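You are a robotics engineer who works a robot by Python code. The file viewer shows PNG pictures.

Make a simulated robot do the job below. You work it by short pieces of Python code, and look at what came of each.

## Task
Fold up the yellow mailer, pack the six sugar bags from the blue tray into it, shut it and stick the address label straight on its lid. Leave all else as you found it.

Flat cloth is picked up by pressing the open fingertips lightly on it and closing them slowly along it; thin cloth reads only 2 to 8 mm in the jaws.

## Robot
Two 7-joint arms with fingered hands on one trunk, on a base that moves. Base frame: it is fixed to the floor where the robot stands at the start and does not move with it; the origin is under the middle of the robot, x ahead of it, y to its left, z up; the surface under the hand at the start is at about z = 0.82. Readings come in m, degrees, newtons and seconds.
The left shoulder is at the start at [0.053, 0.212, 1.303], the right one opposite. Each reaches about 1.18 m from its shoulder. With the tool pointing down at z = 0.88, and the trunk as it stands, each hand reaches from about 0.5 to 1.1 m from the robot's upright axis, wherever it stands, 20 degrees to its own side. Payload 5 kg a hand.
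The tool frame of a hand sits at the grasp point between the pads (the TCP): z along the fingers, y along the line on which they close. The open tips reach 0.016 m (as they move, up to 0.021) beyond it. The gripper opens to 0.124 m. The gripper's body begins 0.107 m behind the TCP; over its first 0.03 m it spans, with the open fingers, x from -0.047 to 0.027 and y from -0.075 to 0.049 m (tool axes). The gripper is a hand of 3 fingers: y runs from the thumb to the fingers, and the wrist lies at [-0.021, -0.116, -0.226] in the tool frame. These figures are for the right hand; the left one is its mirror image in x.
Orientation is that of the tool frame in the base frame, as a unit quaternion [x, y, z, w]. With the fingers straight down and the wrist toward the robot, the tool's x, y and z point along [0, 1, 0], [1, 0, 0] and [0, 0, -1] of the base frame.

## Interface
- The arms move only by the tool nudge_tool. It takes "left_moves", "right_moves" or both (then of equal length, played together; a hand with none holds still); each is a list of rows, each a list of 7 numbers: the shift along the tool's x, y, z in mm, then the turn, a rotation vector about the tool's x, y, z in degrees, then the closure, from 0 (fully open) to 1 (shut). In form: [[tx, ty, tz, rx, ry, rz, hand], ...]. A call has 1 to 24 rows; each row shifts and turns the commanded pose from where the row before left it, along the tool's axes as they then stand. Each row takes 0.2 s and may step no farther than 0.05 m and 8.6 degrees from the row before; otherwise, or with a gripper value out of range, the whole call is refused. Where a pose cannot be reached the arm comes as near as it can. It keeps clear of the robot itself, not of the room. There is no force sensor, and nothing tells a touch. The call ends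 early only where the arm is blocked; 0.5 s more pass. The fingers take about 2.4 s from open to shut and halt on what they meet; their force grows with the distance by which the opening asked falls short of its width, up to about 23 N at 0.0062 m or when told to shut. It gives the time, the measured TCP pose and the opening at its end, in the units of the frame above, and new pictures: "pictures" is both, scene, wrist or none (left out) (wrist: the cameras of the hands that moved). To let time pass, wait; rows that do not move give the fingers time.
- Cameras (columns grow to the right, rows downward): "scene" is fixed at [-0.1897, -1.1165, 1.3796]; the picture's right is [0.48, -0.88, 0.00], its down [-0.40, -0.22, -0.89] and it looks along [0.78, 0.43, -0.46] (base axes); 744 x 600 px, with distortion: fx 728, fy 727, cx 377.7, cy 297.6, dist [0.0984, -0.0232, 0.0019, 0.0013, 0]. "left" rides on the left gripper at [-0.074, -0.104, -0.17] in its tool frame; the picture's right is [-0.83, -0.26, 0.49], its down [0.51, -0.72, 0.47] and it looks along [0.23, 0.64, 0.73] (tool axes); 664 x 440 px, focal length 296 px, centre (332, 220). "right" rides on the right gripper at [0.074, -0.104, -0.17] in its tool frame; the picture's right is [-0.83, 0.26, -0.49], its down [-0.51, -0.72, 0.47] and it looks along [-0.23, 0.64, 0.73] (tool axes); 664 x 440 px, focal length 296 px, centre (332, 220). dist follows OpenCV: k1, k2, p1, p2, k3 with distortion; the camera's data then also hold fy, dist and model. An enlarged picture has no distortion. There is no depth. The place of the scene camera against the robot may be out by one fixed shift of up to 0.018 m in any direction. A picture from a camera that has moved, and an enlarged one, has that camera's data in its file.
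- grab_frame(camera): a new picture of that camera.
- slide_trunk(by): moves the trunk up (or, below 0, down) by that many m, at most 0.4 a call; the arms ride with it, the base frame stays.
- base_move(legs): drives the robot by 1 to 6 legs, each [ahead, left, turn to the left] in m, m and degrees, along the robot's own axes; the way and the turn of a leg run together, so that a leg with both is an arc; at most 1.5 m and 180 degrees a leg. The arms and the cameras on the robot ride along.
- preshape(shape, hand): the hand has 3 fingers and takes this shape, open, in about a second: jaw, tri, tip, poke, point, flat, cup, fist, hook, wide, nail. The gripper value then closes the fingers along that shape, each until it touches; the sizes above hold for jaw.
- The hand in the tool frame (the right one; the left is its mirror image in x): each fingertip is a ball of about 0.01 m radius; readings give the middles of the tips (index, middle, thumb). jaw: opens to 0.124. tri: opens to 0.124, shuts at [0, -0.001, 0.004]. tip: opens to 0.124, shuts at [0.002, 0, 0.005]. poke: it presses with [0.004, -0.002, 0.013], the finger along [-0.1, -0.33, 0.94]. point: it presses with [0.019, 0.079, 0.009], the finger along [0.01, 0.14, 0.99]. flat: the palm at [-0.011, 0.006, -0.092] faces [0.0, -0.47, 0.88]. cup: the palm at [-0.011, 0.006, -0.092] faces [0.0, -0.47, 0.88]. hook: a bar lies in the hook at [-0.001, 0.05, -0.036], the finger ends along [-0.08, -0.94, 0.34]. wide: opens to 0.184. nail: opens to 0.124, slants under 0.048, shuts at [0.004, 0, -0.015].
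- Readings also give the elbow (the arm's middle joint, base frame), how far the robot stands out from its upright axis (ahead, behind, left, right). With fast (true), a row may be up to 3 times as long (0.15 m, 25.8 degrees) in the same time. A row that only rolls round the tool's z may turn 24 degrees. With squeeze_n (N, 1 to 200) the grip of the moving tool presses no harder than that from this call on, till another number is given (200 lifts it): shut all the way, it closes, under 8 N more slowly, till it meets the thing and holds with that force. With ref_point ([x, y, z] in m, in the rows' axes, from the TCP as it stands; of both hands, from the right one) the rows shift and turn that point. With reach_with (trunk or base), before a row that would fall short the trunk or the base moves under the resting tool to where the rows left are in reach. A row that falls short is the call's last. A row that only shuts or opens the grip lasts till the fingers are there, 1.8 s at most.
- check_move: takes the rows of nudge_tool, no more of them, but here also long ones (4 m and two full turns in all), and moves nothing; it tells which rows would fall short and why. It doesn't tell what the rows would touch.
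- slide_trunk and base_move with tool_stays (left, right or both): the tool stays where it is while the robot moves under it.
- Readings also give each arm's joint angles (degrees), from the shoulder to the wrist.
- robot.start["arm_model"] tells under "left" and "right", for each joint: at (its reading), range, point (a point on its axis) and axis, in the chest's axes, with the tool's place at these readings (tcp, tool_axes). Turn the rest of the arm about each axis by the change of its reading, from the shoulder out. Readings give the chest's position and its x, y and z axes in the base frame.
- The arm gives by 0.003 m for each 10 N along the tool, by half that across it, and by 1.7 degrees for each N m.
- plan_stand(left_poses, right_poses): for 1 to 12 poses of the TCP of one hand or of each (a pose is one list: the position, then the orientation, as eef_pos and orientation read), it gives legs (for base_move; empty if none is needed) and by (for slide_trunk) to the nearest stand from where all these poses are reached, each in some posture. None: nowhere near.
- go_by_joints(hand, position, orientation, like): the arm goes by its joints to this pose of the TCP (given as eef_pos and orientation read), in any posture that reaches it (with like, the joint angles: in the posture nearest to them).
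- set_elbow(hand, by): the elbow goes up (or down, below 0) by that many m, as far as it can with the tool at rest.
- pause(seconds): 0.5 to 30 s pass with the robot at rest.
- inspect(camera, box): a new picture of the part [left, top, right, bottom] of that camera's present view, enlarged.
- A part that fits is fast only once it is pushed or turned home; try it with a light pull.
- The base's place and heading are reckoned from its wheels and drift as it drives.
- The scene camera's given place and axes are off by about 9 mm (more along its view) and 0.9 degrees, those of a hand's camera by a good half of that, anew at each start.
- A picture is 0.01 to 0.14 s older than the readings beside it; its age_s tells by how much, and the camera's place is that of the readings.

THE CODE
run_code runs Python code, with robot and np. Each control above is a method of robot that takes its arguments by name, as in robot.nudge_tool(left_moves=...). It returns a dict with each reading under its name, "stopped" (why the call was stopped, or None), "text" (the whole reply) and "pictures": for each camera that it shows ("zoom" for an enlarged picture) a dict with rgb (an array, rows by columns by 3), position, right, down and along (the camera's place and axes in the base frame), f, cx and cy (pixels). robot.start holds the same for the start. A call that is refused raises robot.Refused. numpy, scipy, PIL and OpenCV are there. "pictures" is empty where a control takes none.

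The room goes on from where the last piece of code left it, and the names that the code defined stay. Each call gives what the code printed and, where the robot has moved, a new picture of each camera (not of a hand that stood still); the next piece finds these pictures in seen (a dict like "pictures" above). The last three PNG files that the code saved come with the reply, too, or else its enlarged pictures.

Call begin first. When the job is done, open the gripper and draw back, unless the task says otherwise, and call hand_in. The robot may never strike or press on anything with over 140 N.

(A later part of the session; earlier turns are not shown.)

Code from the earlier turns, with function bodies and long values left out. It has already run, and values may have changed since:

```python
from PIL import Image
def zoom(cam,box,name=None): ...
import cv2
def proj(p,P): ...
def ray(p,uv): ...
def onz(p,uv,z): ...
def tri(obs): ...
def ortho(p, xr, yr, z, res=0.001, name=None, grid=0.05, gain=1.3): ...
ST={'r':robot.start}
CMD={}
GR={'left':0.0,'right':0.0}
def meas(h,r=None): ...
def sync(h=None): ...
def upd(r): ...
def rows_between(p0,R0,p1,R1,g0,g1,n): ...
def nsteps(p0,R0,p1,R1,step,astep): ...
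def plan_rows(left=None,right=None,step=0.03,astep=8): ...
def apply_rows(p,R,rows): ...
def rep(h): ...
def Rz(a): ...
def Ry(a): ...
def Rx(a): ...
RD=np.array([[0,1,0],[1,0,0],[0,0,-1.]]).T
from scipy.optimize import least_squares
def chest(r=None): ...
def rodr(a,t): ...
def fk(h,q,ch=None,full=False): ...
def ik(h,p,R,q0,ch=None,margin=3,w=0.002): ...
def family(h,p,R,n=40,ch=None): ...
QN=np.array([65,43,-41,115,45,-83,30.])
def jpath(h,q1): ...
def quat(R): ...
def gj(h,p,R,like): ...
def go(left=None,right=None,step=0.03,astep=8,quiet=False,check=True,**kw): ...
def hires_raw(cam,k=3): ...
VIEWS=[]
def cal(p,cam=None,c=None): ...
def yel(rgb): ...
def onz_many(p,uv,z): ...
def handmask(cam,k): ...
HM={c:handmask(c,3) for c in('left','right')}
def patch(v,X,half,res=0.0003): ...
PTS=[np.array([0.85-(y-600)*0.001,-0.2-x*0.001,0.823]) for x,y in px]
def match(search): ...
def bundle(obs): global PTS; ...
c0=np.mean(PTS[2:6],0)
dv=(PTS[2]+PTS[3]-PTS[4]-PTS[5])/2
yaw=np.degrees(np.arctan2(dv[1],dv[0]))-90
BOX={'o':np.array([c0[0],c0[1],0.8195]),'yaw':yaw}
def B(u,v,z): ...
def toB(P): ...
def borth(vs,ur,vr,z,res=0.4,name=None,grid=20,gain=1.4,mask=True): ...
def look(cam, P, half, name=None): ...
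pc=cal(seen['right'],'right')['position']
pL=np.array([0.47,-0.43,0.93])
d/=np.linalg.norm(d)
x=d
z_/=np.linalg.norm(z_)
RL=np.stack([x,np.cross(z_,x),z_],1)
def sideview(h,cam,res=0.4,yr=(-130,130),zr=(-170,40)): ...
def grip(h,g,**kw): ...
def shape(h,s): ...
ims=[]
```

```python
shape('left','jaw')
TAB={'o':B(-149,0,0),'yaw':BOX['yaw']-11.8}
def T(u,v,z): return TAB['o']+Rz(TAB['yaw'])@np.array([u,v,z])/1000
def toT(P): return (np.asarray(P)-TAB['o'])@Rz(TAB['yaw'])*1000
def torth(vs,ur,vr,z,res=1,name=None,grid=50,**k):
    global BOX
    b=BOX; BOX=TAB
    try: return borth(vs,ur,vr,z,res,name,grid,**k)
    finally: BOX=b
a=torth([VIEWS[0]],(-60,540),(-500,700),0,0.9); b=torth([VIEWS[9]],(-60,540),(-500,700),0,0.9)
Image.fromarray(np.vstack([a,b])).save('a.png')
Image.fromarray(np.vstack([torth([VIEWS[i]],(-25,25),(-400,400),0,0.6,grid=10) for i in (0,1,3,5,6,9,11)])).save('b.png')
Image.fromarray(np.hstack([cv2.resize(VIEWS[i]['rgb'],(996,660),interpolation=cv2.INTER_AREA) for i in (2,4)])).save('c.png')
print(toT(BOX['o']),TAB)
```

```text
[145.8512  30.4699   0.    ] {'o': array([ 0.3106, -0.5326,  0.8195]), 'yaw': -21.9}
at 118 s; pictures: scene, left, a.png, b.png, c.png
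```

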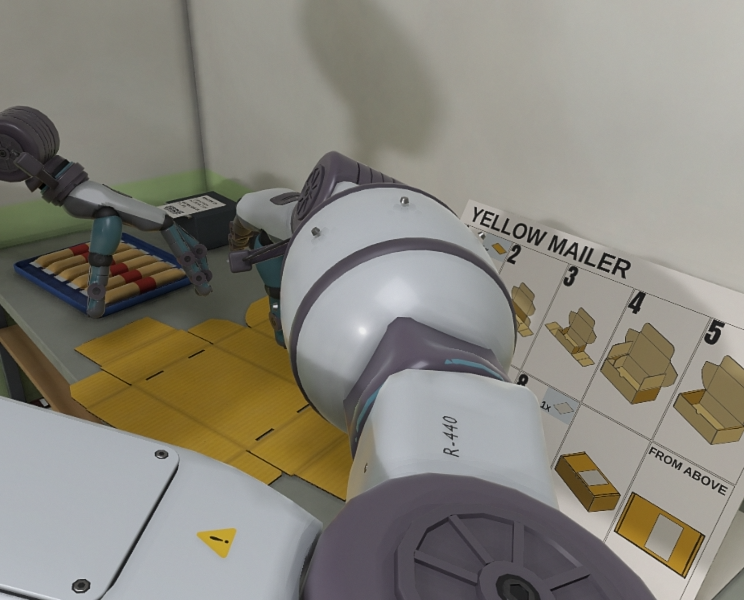

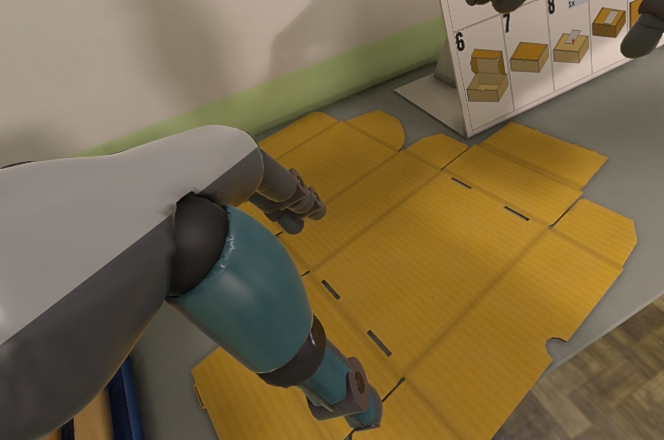

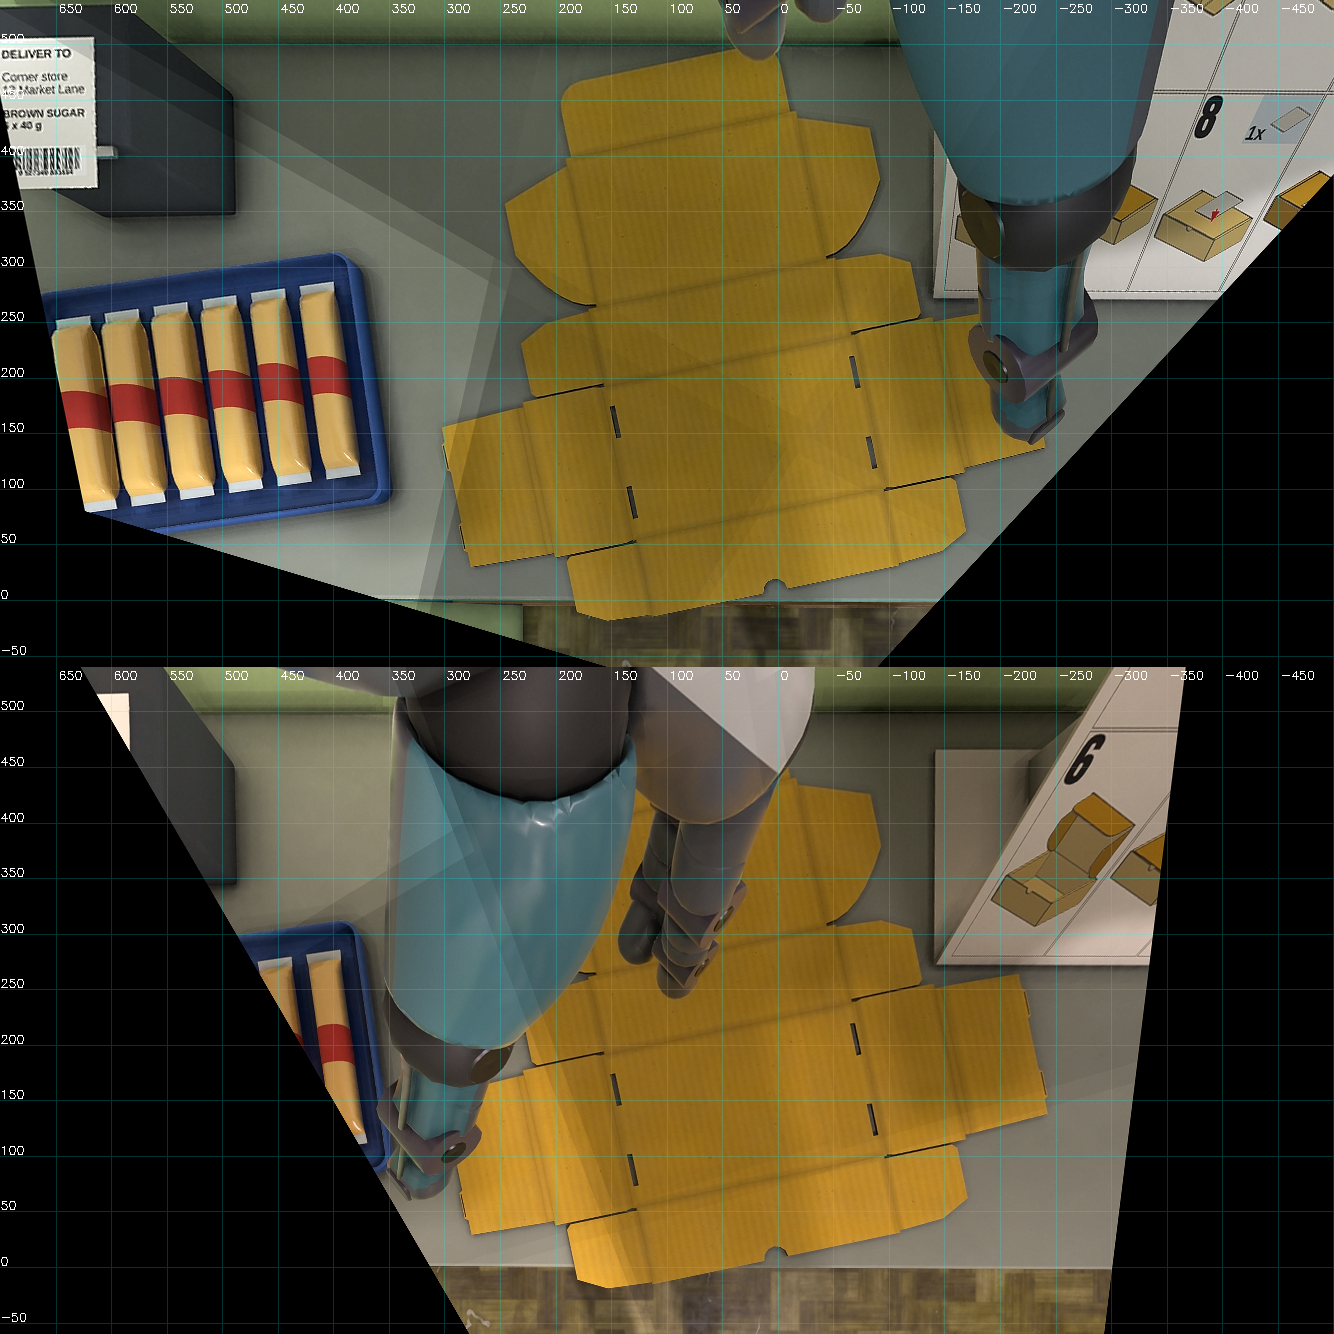

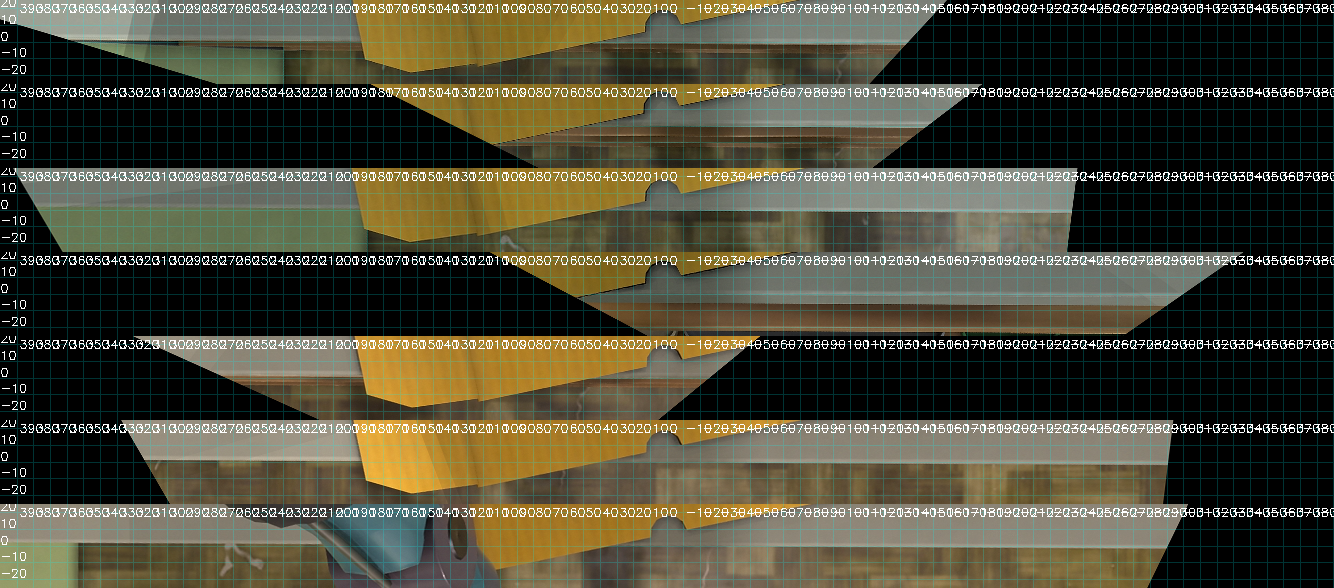

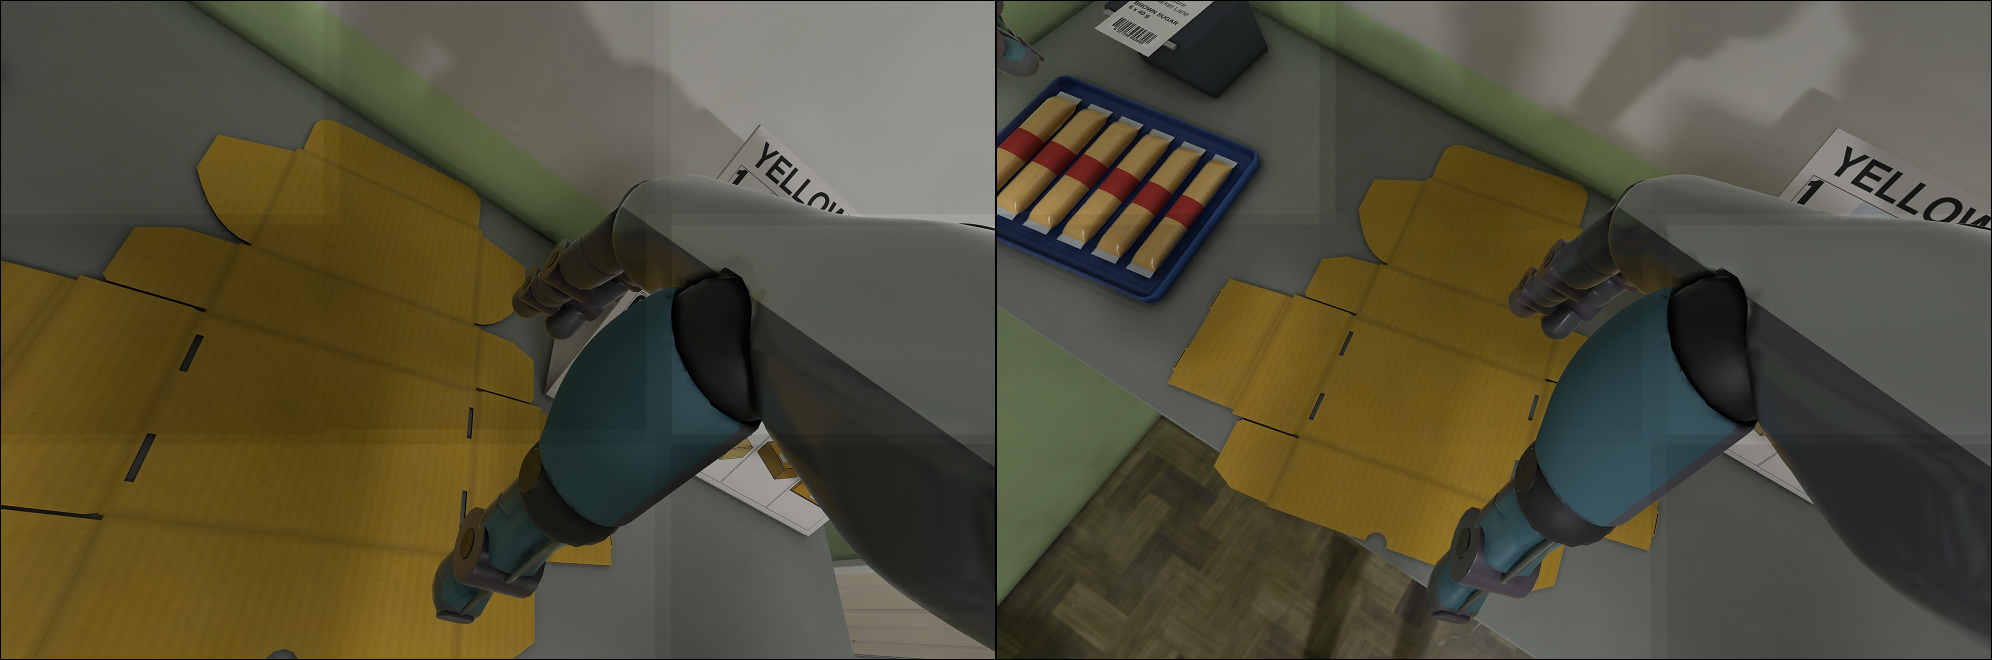

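```python
TAB['yaw']=-22.15
X,e=tri([(cal(VIEWS[2]),(759*2,125*2)),(cal(VIEWS[4]),(841*2,129*2))]); print('board top',toT(X),e)
BT=toT(X)
ANG=dict(F=0,K=0,FL=0,FR=0,KL=0,KR=0,SL=0,SR=0,TL=0,TR=0,IL=0,IR=0,L=0,U=0,DL=0,DR=0)
def H(R=np.eye(3),t=(0,0,0)):
    M=np.eye(4);M[:3,:3]=R;M[:3,3]=t;return M
def child(M,ox,oy,dirdeg,a): return M@H(Rz(dirdeg),(ox,oy,0))@H(Ry(-a))
def frames(A=None):
    A={**ANG,**(A or {})}
    Fm={'B':H(t=(0,0,1.5))}
    Fm['F']=child(Fm['B'],-70,0,180,A['F']); Fm['K']=child(Fm['B'],70,0,0,A['K'])
    for s,n in((1,'L'),(-1,'R')):
        Fm['F'+n]=child(Fm['F'],0,-s*112.5,-s*90,A['F'+n]); Fm['K'+n]=child(Fm['K'],0,s*112.5,s*90,A['K'+n])
        Fm['S'+n]=child(Fm['B'],0,s*115.3,s*90,A['S'+n]); Fm['T'+n]=child(Fm['S'+n],71.5,0,0,A['T'+n]); Fm['I'+n]=child(Fm['T'+n],5.8,0,0,A['I'+n])
    Fm['L']=child(Fm['K'],71,0,0,A['L']); Fm['U']=child(Fm['L'],135.5,0,0,A['U'])
    for s,n in((1,'L'),(-1,'R')): Fm['D'+n]=child(Fm['L'],0,s*104.5,s*90,A['D'+n])
    return Fm
ear=np.array([(0,2.5),(62,2.5),(65.5,6),(65.5,53),(42,66),(0,68.5)])
dust=np.array([(0,2),(8,3),(18,8),(30,17),(42,30),(62.5,60),(62.5,107),(0,129)])
POLY={'B':[(-70,-115.3),(70,-115.3),(70,115.3),(-70,115.3)],'F':[(0,-112.5),(70.5,-112.5),(70.5,-11),(63,-7.5),(60,0),(63,7.5),(70.5,11),(70.5,112.5),(0,112.5)],'K':[(0,-112.5),(71,-112.5),(71,112.5),(0,112.5)],
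 'L':[(0,-104.5),(135.5,-104.5),(135.5,104.5),(0,104.5)],'U':[(0,-100),(45,-100),(59,-94),(65.5,-80),(65.5,80),(59,94),(45,100),(0,100)],
 'FL':ear,'FR':ear*[1,-1],'KL':ear*[1,-1],'KR':ear,'DL':dust*[1,-1],'DR':dust}
for n in 'LR':
    POLY['S'+n]=[(0,-70.7),(71.5,-70.7),(71.5,70.7),(0,70.7)]; POLY['T'+n]=[(0,-66.7),(5.8,-66.7),(5.8,66.7),(0,66.7)]
    POLY['I'+n]=[(0,-66.7),(69.8,-63.8),(69.8,-48),(73,-47),(73,-25),(69.8,-24),(69.8,24),(73,25),(73,47),(69.8,48),(69.8,63.8),(0,66.7)]
POLY={k:np.array(v,float) for k,v in POLY.items()}
def BM(box=None):
    box=box or BOX
    return H(Rz(box['yaw'])@Ry(box.get('pitch',0))@Rx(box.get('roll',0))/1000,box['o'])
def PP(k,x,y,z=0,A=None,box=None): return (BM(box)@frames(A)[k]@np.array([x,y,z,1.]))[:3]
def overlay(p,A=None,box=None,gain=1.4,zoff=0):
    im=np.clip(p['rgb']*gain,0,255).astype(np.uint8).copy(); q=cal(p); Fm=frames(A); M=BM(box)
    for k,pl in POLY.items():
        P=(M@Fm[k]@np.c_[pl,np.full(len(pl),zoff),np.ones(len(pl))].T).T[:,:3]
        uv=proj(q,P)
        if (uv[:,0]<-9000).any(): continue
        cv2.polylines(im,[np.round((uv-0.5)*16).astype(np.int32)],True,(0,255,255),1,cv2.LINE_AA,4)
    for su in(1,-1):
        for sv in(1,-1):
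            P=(M@np.array([[su*22,sv*107,3,1],[su*51,sv*107,3,1],[su*51,sv*111.5,3,1],[su*22,sv*111.5,3,1]]).T).T[:,:3]
            cv2.polylines(im,[np.round((proj(q,P)-0.5)*16).astype(np.int32)],True,(255,0,255),1,cv2.LINE_AA,4)
    return im
Image.fromarray(overlay(VIEWS[0])).save('a.png')
# hand model, LEFT hand tool coordinates (mm): chains of (x,y,z,r)
BODY=[[(8,-62,-148,22),(12,32,-104,15)],[(-10,-62,-148,22),(-10,30,-102,15)],[(10,-75,-165,32),(21,-116,-226,52)],[(-74,-104,-170,20),(-40,-110,-190,12)]]
FING={
 'jaw0':[[(-10,37,-98,11),(-9,55,-43,11),(-9,66,-12,10),(-9,70.5,4.3,10)],[(14,42,-98,11),(15,77,-50,11),(15,77,-14,10),(15.6,72,5,10)],[(-5,-38,-118,19),(-4,-50,-88,20),(-3,-58,-62,15),(-1,-69,-21,11.5),(0,-73,3,11)]],
 'jaw6':[[(-10,37,-98,11),(-9,51,-43,11),(-8,44,-10,10),(-8,35,5,10)],[(14,42,-98,11),(15,62,-42,11),(15,48,-7,10),(15,34.5,5,10)],[(-5,-38,-118,19),(-4,-48,-88,20),(-3,-56,-62,15),(-1,-49,-19,11.5),(0,-36,4,11)]],
 'jaw10':[[(-10,37,-98,11),(-9,22,-41,11),(-8,11,-11,10),(-8,8,5,10)],[(14,42,-98,11),(15,41,-36,11),(15,22,-6,10),(15.8,8,4,10)],[(-5,-38,-118,19),(-4,-36,-88,20),(-3,-38,-59,15),(-1,-22,-18,11.5),(0,-9,3,11)]],
 'flat':[[(-10,37,-98,11),(-13,82,-64,11),(-15,106,-41,10),(-16,118.7,-29.7,10)],[(14,42,-98,11),(15,90,-62,11),(15,117,-37,10),(15,131,-24.2,10)],[(-10,-35,-118,19),(-25,-15,-104,20),(-40,4,-89,15),(-56,42,-68,11.5),(-66,62,-57,11)]],
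 'hook':[[(-10,37,-98,11),(-11,72,-58,11),(-12,62,-25,10),(-12,43.4,-19.2,10)],[(14,42,-98,11),(15,80,-53,11),(15,68,-17,10),(15,51.4,-9.4,10)],[(-10,-35,-118,19),(-25,-15,-104,20),(-38,2,-86,15),(-53,41,-64,11.5),(-62,60.5,-52,11)]],
 'point':[[(-10,37,-98,11),(-15,67,-49,11),(-18,77,-18,10),(-18.8,79,-0.8,10)],[(14,42,-98,11),(15,30,-36,11),(15,-8,-42,10),(15,-8.5,-67,10)],[(-8,-38,-118,19),(-12,-30,-95,20),(-17,-18,-70,17),(-21,18,-41,11.5),(-23,42,-33,11)]],
 'poke':[[(-10,37,-98,11),(-7,20,-41,11),(-5,10,-11,10),(-4.4,3.9,5.4,10)],[(14,42,-98,11),(14,41,-36,11),(13,4,-35,10),(13,-4.6,-54,10)],[(-5,-38,-118,19),(-7,-48,-88,20),(-10,-57,-63,15),(-14,-26,-31,11.5),(-17,0,-43,11)]],
 'nail7':[[(-10,37,-98,11),(-7,64,-47,11),(-5,48,-19,10),(-4,28.6,-15.3,10)],[(14,42,-98,11),(14,38,-36,11),(13,3,-36,10),(12.5,-4.3,-56,10)],[(-5,-38,-118,19),(-4,-48,-88,20),(-3,-56,-64,15),(-3,-58,-23,11.5),(-3,-29,-16,10)]],
 'tip10':[[(-10,37,-98,11),(-7,21,-41,11),(-5,11,-11,10),(-4.3,7,5,10)],[(14,42,-98,11),(14,30,-36,11),(13,-4,-46,10),(12.4,-3.4,-69,10)],[(-5,-38,-118,19),(-4,-36,-88,20),(-3,-39,-59,15),(-1,-22,-19,11.5),(0.5,-9,2.6,11)]],
}
def fing(s):
    if isinstance(s,str): return FING[s]
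    n,g=s
    a,b,t=('jaw0','jaw6',g/0.6) if g<=0.6 else ('jaw6','jaw10',(g-0.6)/0.4)
    out=[np.array(x)*(1-t)+np.array(y)*t for x,y in zip(FING[a],FING[b])]
    if n=='tip': out[1]=np.array(FING['tip10'][1],float)
    return out
def spheres(h,s):
    out=[];lab=[]
    for name,ch in list(zip(['index','middle','thumb'],fing(s)))+list(zip(['palm','palm','wrist','cam'],BODY)):
        ch=np.array(ch,float)
        for i,(a,b) in enumerate(zip(ch[:-1],ch[1:])):
            n=max(2,int(np.linalg.norm(b[:3]-a[:3])/6))
            for t in np.linspace(0,1,n+1): out.append(a+(b-a)*t); lab.append(name+str(i))
    S=np.array(out)
    if h=='right': S[:,0]*=-1
    return S,lab
def wsph(h,s,p,R):
    S,lab=spheres(h,s); return p+S[:,:3]@R.T/1000,S[:,3],lab
def polydist(xy,pl):
    a=pl;b=np.roll(pl,-1,0);d=b-a
    t=np.clip(((xy[:,None]-a)*d).sum(-1)/(d*d).sum(-1),0,1); dist=np.linalg.norm(xy[:,None]-(a+t[...,None]*d),axis=-1).min(1)
    y=xy[:,1:2];x=xy[:,0:1]
    cross=((a[:,1]>y)!=(b[:,1]>y))&(x<a[:,0]+(y-a[:,1])*d[:,0]/np.where(d[:,1]==0,1e-9,d[:,1]))
    return np.where(cross.sum(1)%2==1,0,dist)
def clear(h,s,p,R,A=None,box=None,thr=8):
    C,r,lab=wsph(h,s,p,R); Fm=frames(A); M=BM(box); out={}
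    for k,pl in POLY.items():
        L=(np.linalg.inv(M@Fm[k])@np.c_[C,np.ones(len(C))].T).T[:,:3]
        d=np.hypot(polydist(L[:,:2],pl),L[:,2])-r-1.5; i=d.argmin()
        if d[i]<thr: out[k]=(round(float(d[i]),1),lab[i])
    Ct=toT(C)
    d=np.hypot(np.maximum(0,-Ct[:,0]),np.maximum(0,Ct[:,2]))-r; i=d.argmin()
    if d[i]<thr: out['table']=(round(float(d[i]),1),lab[i])
    d=500-Ct[:,0]-r; i=d.argmin()
    if d[i]<30: out['wall']=(round(float(d[i]),1),lab[i])
    a=np.array([272,0.]);b=BT[[0,2]];t=np.clip((Ct[:,[0,2]]-a)@(b-a)/((b-a)@(b-a)),0,1)
    d=np.hypot(np.linalg.norm(Ct[:,[0,2]]-a-t[:,None]*(b-a),axis=1),np.maximum(0,Ct[:,1]+141))-r; i=d.argmin()
    if d[i]<30: out['board']=(round(float(d[i]),1),lab[i])
    d=np.linalg.norm(np.c_[np.maximum(0,np.maximum(60-Ct[:,0],Ct[:,0]-315)),np.maximum(0,348-Ct[:,1]),np.maximum(0,Ct[:,2]-25)],axis=1)-r; i=d.argmin()
    if d[i]<20: out['tray']=(round(float(d[i]),1),lab[i])
    return out
def hh(sl,pl,Rl,sr,pr,Rr):
    C,r,l=wsph('left',sl,pl,Rl); D,s,m=wsph('right',sr,pr,Rr)
    d=np.linalg.norm(C[:,None]-D[None],axis=-1)*1000-r[:,None]-s[None]; i,j=np.unravel_index(d.argmin(),d.shape)
    return round(float(d[i,j]),1),l[i],m[j]
print(toT([-0.218,-0.425,0]))
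```

```text
board top [ 422.714  -139.4893  263.4058] [0.0009448041533831913, 0.0009448041533830534]
[-530.1635  -99.6956 -819.5   ]
at 118 s; pictures: a.png
```

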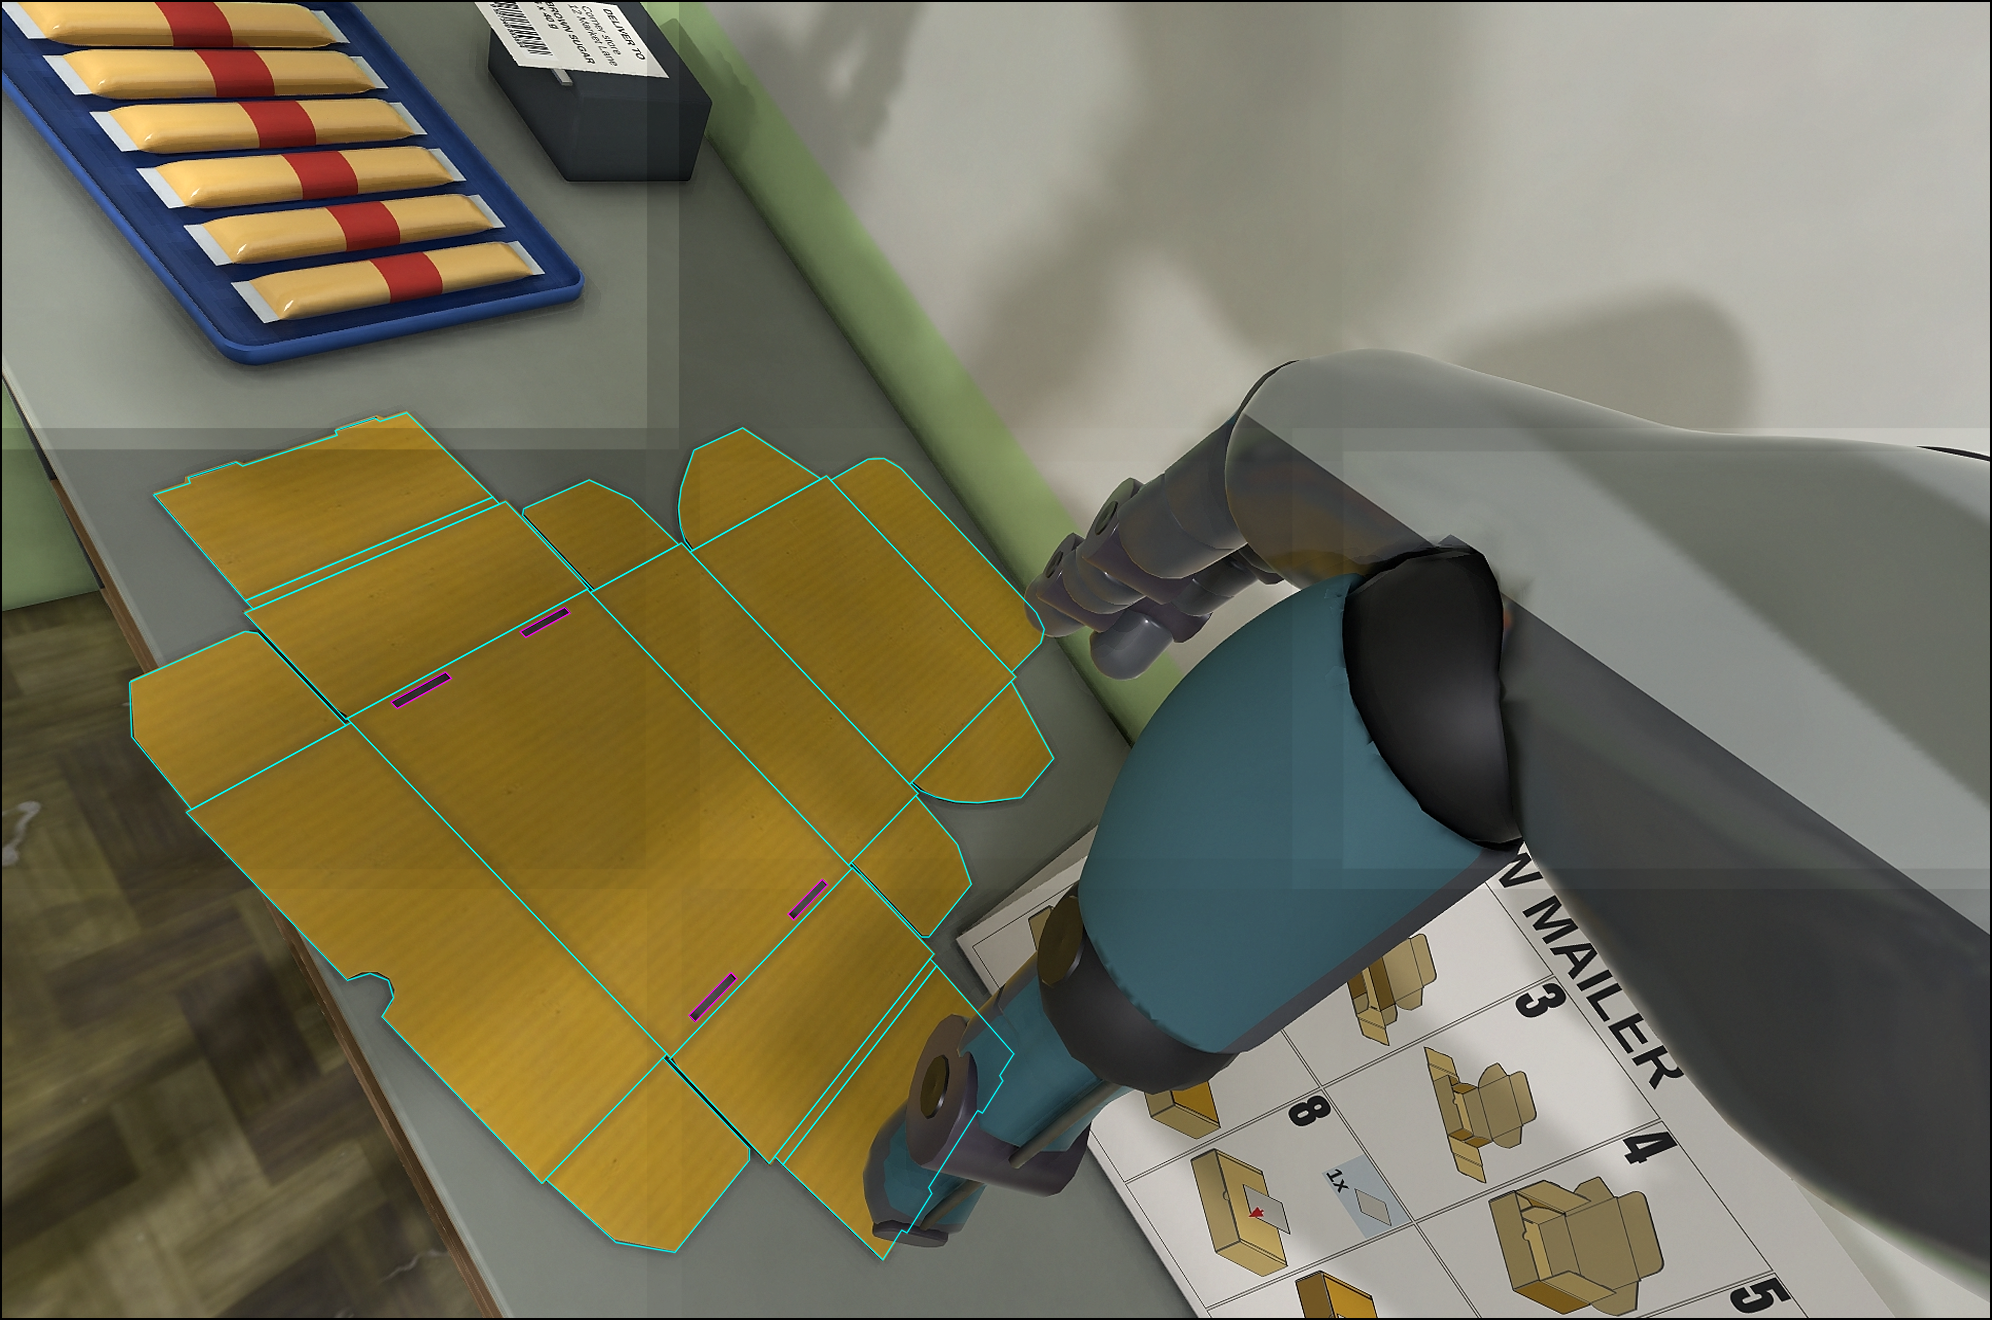

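```python
def RT(yaw=0,pitch=0,roll=0): return Rz(TAB['yaw']+yaw)@Ry(pitch)@Rx(roll)@RD
def RB(yaw=0,pitch=0,roll=0): return Rz(BOX['yaw']+yaw)@Ry(pitch)@Rx(roll)@RD
def chest_at(U,V,hd=0):
    cp,cR=chest(); x,y,a=ST['r']['robot x, y, heading']
    loc=Rz(-a)@(cp-[x,y,0]); o=T(U,V,0); o[2]=0
    return o+Rz(TAB['yaw']+hd)@loc, Rz(TAB['yaw']+hd-a)@cR
for D in (-600,-680,-760):
    ch=chest_at(D,45)
    print('D',D)
    for pitch in(-45,0,30,55):
        s=''
        for yaw in(30,0,-30,-60,-90,-120,-150):
            R=RT(yaw,pitch); p=T(70,100,20)
            q,e=ik('left',p,R,QN,ch,margin=5,w=0.004); P,Tt,pts,ax=fk('left',q,ch,True); el=toT(pts[3])
            s+=' | %4d %s V%4d z%4d'%(yaw,'ok' if e<0.1 else 'XX',el[1],el[2])
        print('%4d'%pitch,s)
```

```text
D -600
 -45  |   30 ok V 413 z 103 |    0 ok V 499 z  97 |  -30 ok V 474 z  59 |  -60 ok V 394 z  32 |  -90 ok V 367 z  61 | -120 ok V 356 z 141 | -150 XX V 349 z 323
   0  |   30 ok V 412 z 119 |    0 ok V 470 z 136 |  -30 ok V 512 z 166 |  -60 ok V 516 z 181 |  -90 ok V 474 z 169 | -120 ok V 425 z 176 | -150 ok V 389 z 204
  30  |   30 ok V 414 z 151 |    0 ok V 429 z 178 |  -30 ok V 432 z 198 |  -60 ok V 430 z 212 |  -90 ok V 429 z 222 | -120 ok V 432 z 231 | -150 ok V 440 z 241
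  55  |   30 ok V 401 z 172 |    0 ok V 381 z 218 |  -30 ok V 356 z 243 |  -60 ok V 344 z 247 |  -90 ok V 357 z 247 | -120 ok V 393 z 262 | -150 ok V 442 z 281
D -680
 -45  |   30 ok V 394 z 121 |    0 ok V 467 z  93 |  -30 ok V 469 z  72 |  -60 ok V 376 z  47 |  -90 ok V 345 z 102 | -120 XX V 303 z 269 | -150 XX V 318 z 331
   0  |   30 ok V 390 z 143 |    0 ok V 443 z 154 |  -30 ok V 479 z 177 |  -60 ok V 471 z 184 |  -90 ok V 424 z 183 | -120 ok V 372 z 206 | -150 ok V 333 z 249
  30  |   30 ok V 383 z 182 |    0 ok V 390 z 204 |  -30 ok V 389 z 221 |  -60 ok V 385 z 232 |  -90 ok V 383 z 239 | -120 ok V 387 z 245 | -150 ok V 398 z 253
  55  |   30 ok V 350 z 212 |    0 ok V 307 z 247 |  -30 ok V 277 z 264 |  -60 ok V 280 z 266 |  -90 ok V 310 z 266 | -120 ok V 358 z 273 | -150 ok V 415 z 287
D -760
 -45  |   30 ok V 367 z 143 |    0 ok V 431 z  95 |  -30 ok V 461 z  97 |  -60 ok V 341 z  73 |  -90 ok V 318 z 178 | -120 XX V 280 z 300 | -150 XX V 289 z 338
   0  |   30 ok V 362 z 174 |    0 ok V 411 z 177 |  -30 ok V 438 z 194 |  -60 ok V 418 z 199 |  -90 ok V 364 z 216 | -120 ok V 298 z 266 | -150 XX V 198 z 356
  30  |   30 ok V 340 z 224 |    0 ok V 338 z 242 |  -30 ok V 331 z 255 |  -60 ok V 323 z 263 |  -90 ok V 320 z 267 | -120 ok V 326 z 269 | -150 ok V 339 z 273
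  55  |   30 ok V 271 z 292 |    0 XX V 187 z 360 |  -30 XX V 156 z 362 |  -60 ok V 145 z 345 |  -90 ok V 236 z 294 | -120 ok V 306 z 286 | -150 ok V 375 z 291
at 118 s; pictures: none, as the robot has not moved
```

```python
go(left=[([0.50,-0.28,1.10],Rz(-30)@RD)],right=[([0.42,-0.66,1.10],Rz(10)@RD)])
x,y,a=ST['r']['robot x, y, heading']
tg=T(-620,45,0); d=Rz(-a)@(tg-[x,y,0]); print(d)
r=upd(robot.base_move(legs=[[float(d[0]),float(d[1]),0],[0,0,float(TAB['yaw']-a)]])); sync()
print(r['robot x, y, heading'],toT([*r['robot x, y, heading'][:2],0]),toT(meas('left')[0]),toT(meas('right')[0]))
go(left=[(T(110,260,280),RT(-20))],right=[(T(110,-110,300),RT(20))])
upd(robot.pause(seconds=0.5))
VL=hires_raw('left',2);VR=hires_raw('right',2)
Image.fromarray(overlay(VL)).save('a.png');Image.fromarray(overlay(VR)).save('b.png')
```

```text
left pos [ 0.4998 -0.2793  1.1001] err mm [-0.2  0.7  0.1] rot err [-0.4  0.2  0.1] w 0.1187 q [84.2, 64.4, -54.8, 117.2, 67.2, -72.0, 29.6]
right pos [ 0.421  -0.6596  1.0987] err mm [ 1.   0.4 -1.3] rot err [ 0.3 -0.2 -0.2] w 0.1238 q [95.6, 51.1, -68.7, 121.0, 59.2, -77.1, 47.7]
[-0.058   0.1599  0.8195]
STOPPED: stopped in leg 1: the robot was blocked (the scanner: something stands in an arm's way); the commanded pose is now the measured one
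[-0.2418, -0.3088, -10.2] [-596.0182   -1.0446 -819.5   ] [ 16.8596 408.3432 279.8   ] [ 86.0491  24.0706 280.9   ]
left pos [ 0.5112 -0.3366  1.0993] err mm [ 0.7 -3.4 -0.2] rot err [0.1 0.3 0.1] w 0.1187 q [89.7, 43.7, -59.1, 107.1, 64.2, -75.8, 24.9]
right pos [ 0.3707 -0.6766  1.1188] err mm [-0.3 -0.7 -0.7] rot err [ 0.2 -0.2  0. ] w 0.1238 q [94.6, 64.6, -65.1, 122.1, 62.1, -76.7, 48.1]
at 128 s; pictures: scene, right, left, a.png, b.png
```

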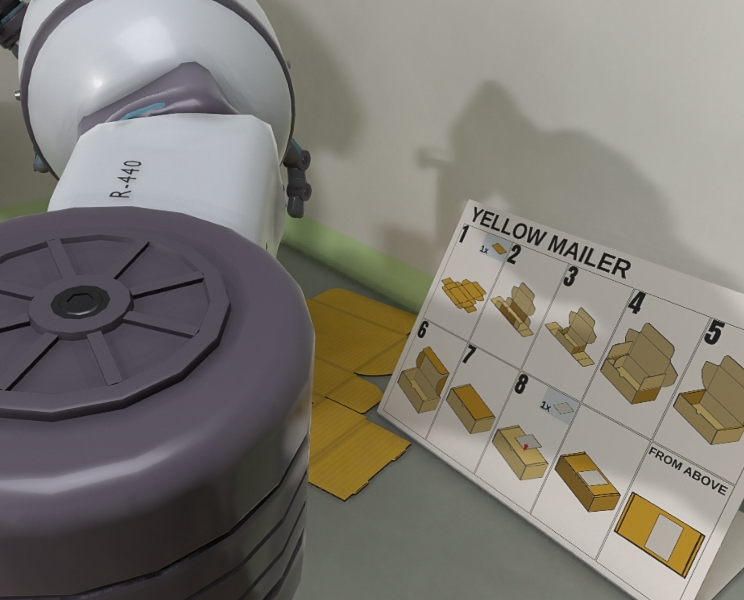

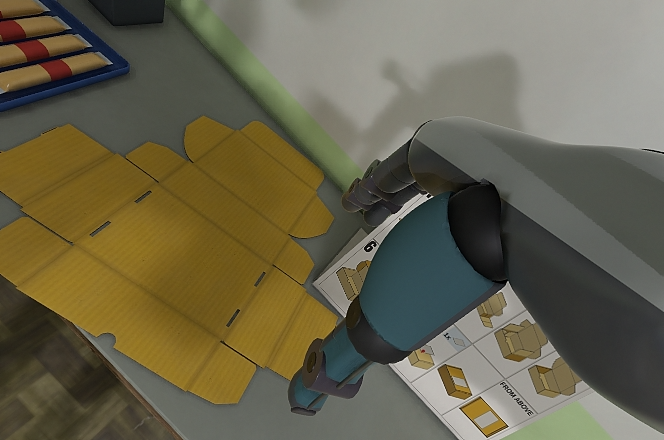

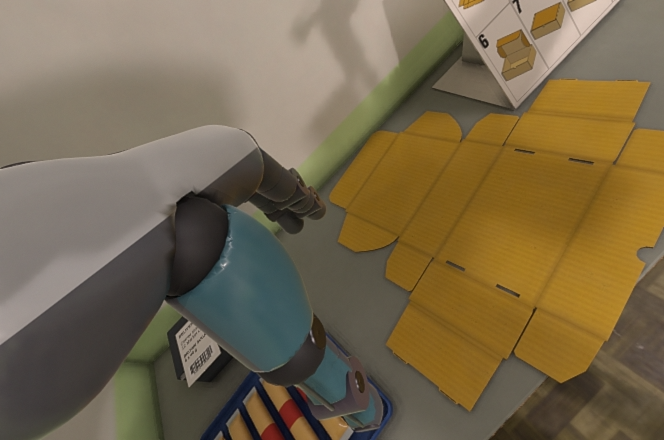

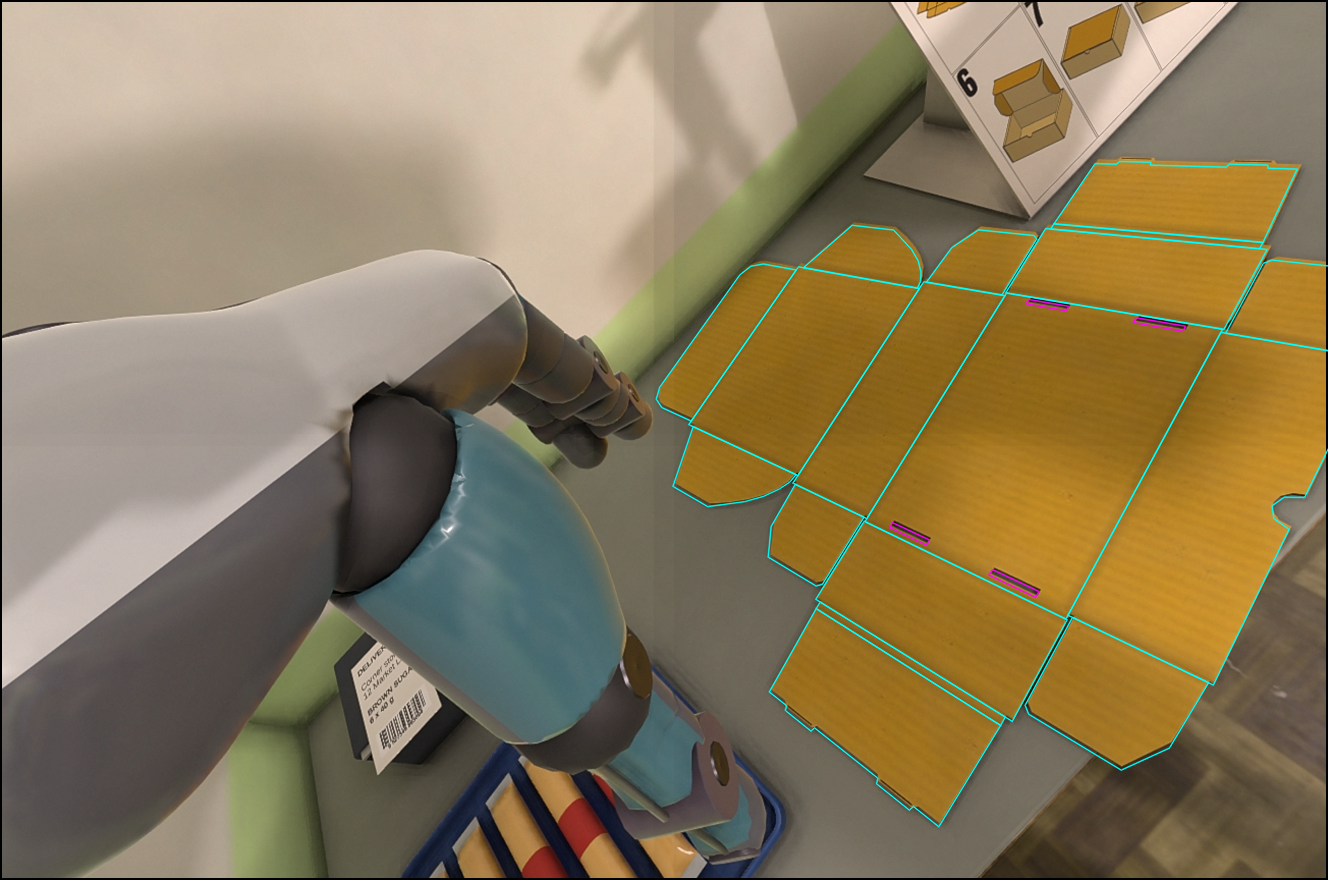

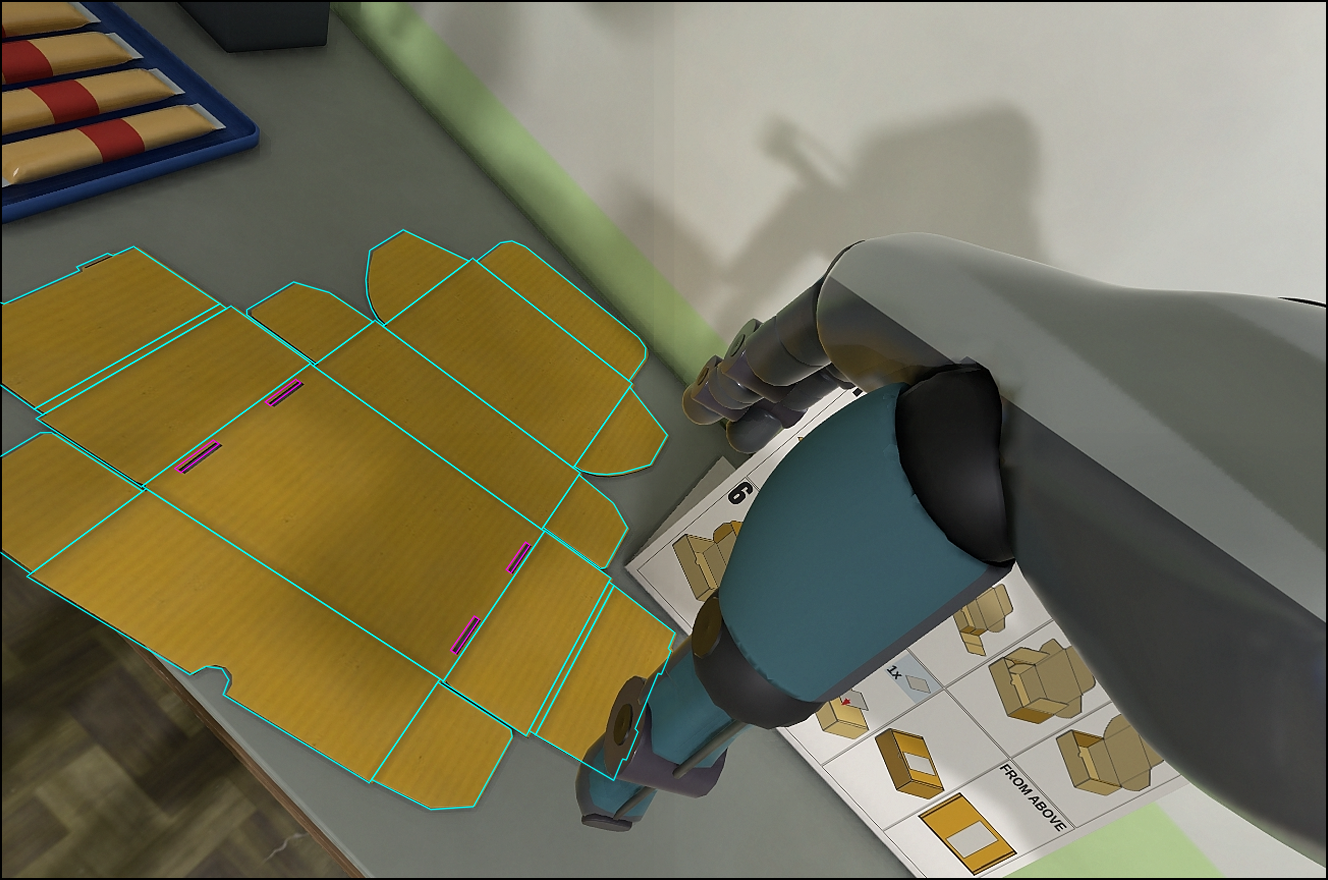

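```python
r=ST['r']; print(toT(r['left_elbow']),toT(r['right_elbow']),r['left_fingertips'],r['stands out'])
q=cal(VL)
for uv in [(306,728),(320,850)]: print(toT(onz(q,uv,0.8195)))
q=cal(VIEWS[3]); 
for uv in [(600,390),(400,350),(100,290)]: print(toT(onz(q,uv,0.0)))
print(toT(fk('left',[84.2, 64.4, -54.8, 117.2, 67.2, -72.0, 29.6],None,True)[2][3]))
```

```text
[-306.3214  593.0228  366.6   ] [-186.4499 -558.1374  430.3   ] [[-0.009, 0.0709, 0.0035], [0.0157, 0.0716, 0.0054], [0.0004, -0.0729, 0.0022]] [0.839, 0.26, 0.613, 0.718]
[494.9302 729.6908   0.    ]
[357.8846 734.059    0.    ]
[ -37.2237  611.6904 -819.5   ]
[-276.9505  597.933  -819.5   ]
[-573.7026  580.903  -819.5   ]
[-457.6128  673.3555  395.9097]
at 128 s; pictures: none, as the robot has not moved
```

```python
go(left=[(T(90,330,260),RT(-10))],right=[(T(90,0,280),RT(20))])
print(toT(ST['r']['left_elbow']))
x,y,a=ST['r']['robot x, y, heading']
r=upd(robot.base_move(legs=[[0,0,float(TAB['yaw']-a)]])); sync()
print(r['robot x, y, heading'],toT([*r['robot x, y, heading'][:2],0]),toT(meas('left')[0]),toT(meas('right')[0]),toT(r['left_elbow']))
SH={'left':'jaw0','right':'jaw0'}
def snap(cam,k=2):
    v=hires_raw(cam,k); v['hands']=[wsph(h,SH[h],*meas(h))[:2] for h in('left','right')]; return v
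# free edges of panels (not creases)
def edge_samples(step=4):
    out=[]
    for k,pl in POLY.items():
        if k=='B' or k[0]=='T': continue
        ccw=np.sign(np.sum(pl[:,0]*np.roll(pl[:,1],-1)-pl[:,1]*np.roll(pl[:,0],-1)))
        for a,b in zip(pl,np.roll(pl,-1,0)):
            L=np.linalg.norm(b-a)
            if L<8 or (a[0]==0 and b[0]==0): continue
            d=(b-a)/L; n=ccw*np.array([d[1],-d[0]])
            for t in np.arange(2,L-1.9,step): out.append((k,a+d*t,d,n))
    for su in(1,-1):
        for sv in(1,-1):
            for t in np.arange(24,50,2.): 
                out.append(('B',np.array([su*t,sv*107]),np.array([1.,0]),np.array([0,sv*1.]))); out.append(('B',np.array([su*t,sv*111.5]),np.array([1.,0]),np.array([0,-sv*1.])))
    return out
ES=edge_samples(); ESk=np.array([e[0] for e in ES]); ESp=np.array([e[1] for e in ES]); ESd=np.array([e[2] for e in ES]); ESn=np.array([e[3] for e in ES])
def es_world(A,box,cam,off=0):
    Fm=frames(A);M=BM(box);P=np.zeros((len(ES),3))
    for k in POLY:
        i=ESk==k
        if not i.any(): continue
        W=M@Fm[k]; side=np.sign((np.linalg.inv(W)@np.r_[cam,1])[2])
        xy=ESp[i]+off*ESn[i]
        P[i]=(W@np.c_[xy,np.full(i.sum(),1.4*side),np.ones(i.sum())].T).T[:,:3]
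    return P
def visible(P,A,box,v,cam):
    Fm=frames(A);M=BM(box);ok=np.ones(len(P),bool)
    for k,pl in POLY.items():
        Wi=np.linalg.inv(M@Fm[k]); c=(Wi@np.r_[cam,1])[:3]; L=(Wi@np.c_[P,np.ones(len(P))].T).T[:,:3]
        t=c[2]/(c[2]-L[:,2]+1e-9); X=c+(L-c)*t[:,None]
        hit=(t>0)&(t<1)&(polydist(X[:,:2],pl)<2)&(ESk!=k)&(np.linalg.norm(X-L,axis=1)>4); ok&=~hit
    for C,r in v.get('hands',[]):
        d=P-cam; n=np.linalg.norm(d,axis=1); d=d/n[:,None]; t=(C-cam)@d.T
        far=np.linalg.norm(C-cam,axis=1)>0.06
        dist=np.sqrt(np.maximum(0,((C-cam)**2).sum(1)[:,None]-t*t))
        ok&=~((dist<(r[:,None]+3)/1000)&(t>0)&(t<n[None])&far[:,None]).any(0)
    return ok
def fit(views,names,A=None,box=None,ranges=(12,6,3,2),show=True,panels=None):
    A={**ANG,**(A or {})}; box=dict(box or BOX); box['o']=box['o'].copy()
    def unpack(x):
        a=dict(A);b=dict(box);b['o']=box['o'].copy()
        for n,val in zip(names,x):
            if n in('x','y','z'): b['o']['xyz'.index(n)]+=val/1000
            elif n in('yaw','pitch','roll'): b[n]=box.get(n,0)+val
            else: a[n]=A[n]+val
        return a,b
    x=np.zeros(len(names)); Q=[cal(v) for v in views]
    for v in views:
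        if 'G' not in v:
            f=cv2.GaussianBlur(v['rgb'],(0,0),0.8).astype(np.float32); v['G']=np.log(np.maximum(f[...,0]-f[...,2],0)+12)
    for rg in ranges:
        a,b=unpack(x); obs=[]
        for v,q in zip(views,Q):
            P=es_world(a,b,q['position']); uv=proj(q,P); uo=proj(q,es_world(a,b,q['position'],1.0))
            Fm=frames(a);M=BM(b); D=np.array([(M@Fm[k])[:3,:2]@d for k,d in zip(ESk,ESd)]); t=proj(q,P+D)-uv; t/=np.linalg.norm(t,axis=1)[:,None]+1e-9
            n=np.c_[t[:,1],-t[:,0]]; sg=((uo-uv)*n).sum(1); n*=np.sign(sg)[:,None]
            sc=q['f']/np.maximum(0.03,(P-q['position'])@q['along'])/1000
            Hh,Ww=v['G'].shape
            ok=visible(P,a,b,v,q['position'])&(uv[:,0]>8)&(uv[:,1]>8)&(uv[:,0]<Ww-8)&(uv[:,1]<Hh-8)&(np.abs(sg)/sc>0.12)
            if panels: ok&=np.isin(ESk,panels)
            s=np.linspace(-1,1,81)*rg
            S=uv[:,None]+n[:,None]*(s[None,:,None]*sc[:,None,None])-0.5
            def smp(o): 
                Z=(S+n[:,None]*o).astype(np.float32); return cv2.remap(v['G'],Z[...,0],Z[...,1],cv2.INTER_LINEAR,borderMode=cv2.BORDER_REPLICATE)
            g=(smp(-1.2)-smp(1.2))*(1-0.4*np.abs(s)/rg); j=g.argmax(1); gm=g.max(1)
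            ok&=(gm>0.2)&(j>0)&(j<80)
            obs.append((ok,uv+n*(s[j]*sc)[:,None],n,sc))
        def f(x):
            a,b=unpack(x)
            return np.concatenate([(((proj(q,es_world(a,b,q['position']))-u)*n).sum(1)/sc)[ok] for q,(ok,u,n,sc) in zip(Q,obs)]+[x*0.01])
        x=least_squares(f,x,loss='cauchy',f_scale=max(0.6,rg/5),diff_step=None,x_scale=1).x
    a,b=unpack(x); e=f(x)[:-len(x)]
    cnt={k:int(sum((ok&(ESk==k)).sum() for ok,_,_,_ in obs)) for k in POLY}
    if show: print('fit n',len(e),'med',round(np.median(np.abs(e)),2),'T',np.round(toT(b['o']),1),'yawT',round(b['yaw']-TAB['yaw'],2),{k:round(b[k],1) for k in('pitch','roll') if k in b},{n:(round(float(a[n]),1),cnt[n]) for n in names if n in a})
    return a,b
go(left=[(T(110,260,280),RT(-20))],right=[(T(110,-110,300),RT(20))])
upd(robot.pause(seconds=0.5))
VL=snap('left');VR=snap('right')
a,b=fit([VL],['x','y','yaw']);a,b=fit([VR],['x','y','yaw']);a,b=fit([VL,VR],['x','y','z','yaw']);a,b=fit([VL,VR],['x','y','yaw'])
print(toT(BOX['o']),BOX['yaw']-TAB['yaw'])
```

```text
left pos [ 0.5188 -0.2622  1.0799] err mm [ 0.4 -1.4  0.4] rot err [0.2 0.1 0. ] w 0.1187 q [86.7, 51.0, -58.4, 110.1, 60.7, -74.6, 31.3]
right pos [ 0.3943 -0.5636  1.1   ] err mm [0.3 2.9 0.5] rot err [ 0.2 -0.2  0. ] w 0.1238 q [95.0, 51.5, -68.1, 122.6, 54.7, -83.8, 58.7]
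[-357.9359  628.0472  367.3   ]
[-0.2375, -0.31, -22.3] [-591.5831   -0.5348 -819.5   ] [144.1839 180.9684 260.9   ] [  75.2906 -139.6698  279.5   ] [-236.4984  565.5185  367.3   ]
left pos [ 0.5097 -0.3334  1.0986] err mm [-0.8 -0.2 -0.9] rot err [ 0.3 -0.1 -0.1] w 0.1187 q [84.5, 60.8, -54.5, 114.4, 65.6, -73.5, 28.6]
right pos [ 0.3703 -0.6745  1.121 ] err mm [-0.7  1.4  1.5] rot err [-0.2  0.2 -0.3] w 0.1238 q [96.8, 47.6, -67.1, 115.5, 60.6, -78.8, 44.8]
fit n 662 med 0.17 T [145.3  28.4   0. ] yawT 11.87 {} {}
fit n 638 med 0.18 T [146.5  28.8   0. ] yawT 11.9 {} {}
fit n 1300 med 0.29 T [145.7  28.6   0.9] yawT 11.91 {} {}
fit n 1299 med 0.3 T [146.   28.6   0. ] yawT 11.92 {} {}
[145.7169  31.106    0.    ] 12.049999999999999
at 134 s; pictures: scene, 294_zoom.png, 295_zoom.png, 296_zoom.png
```

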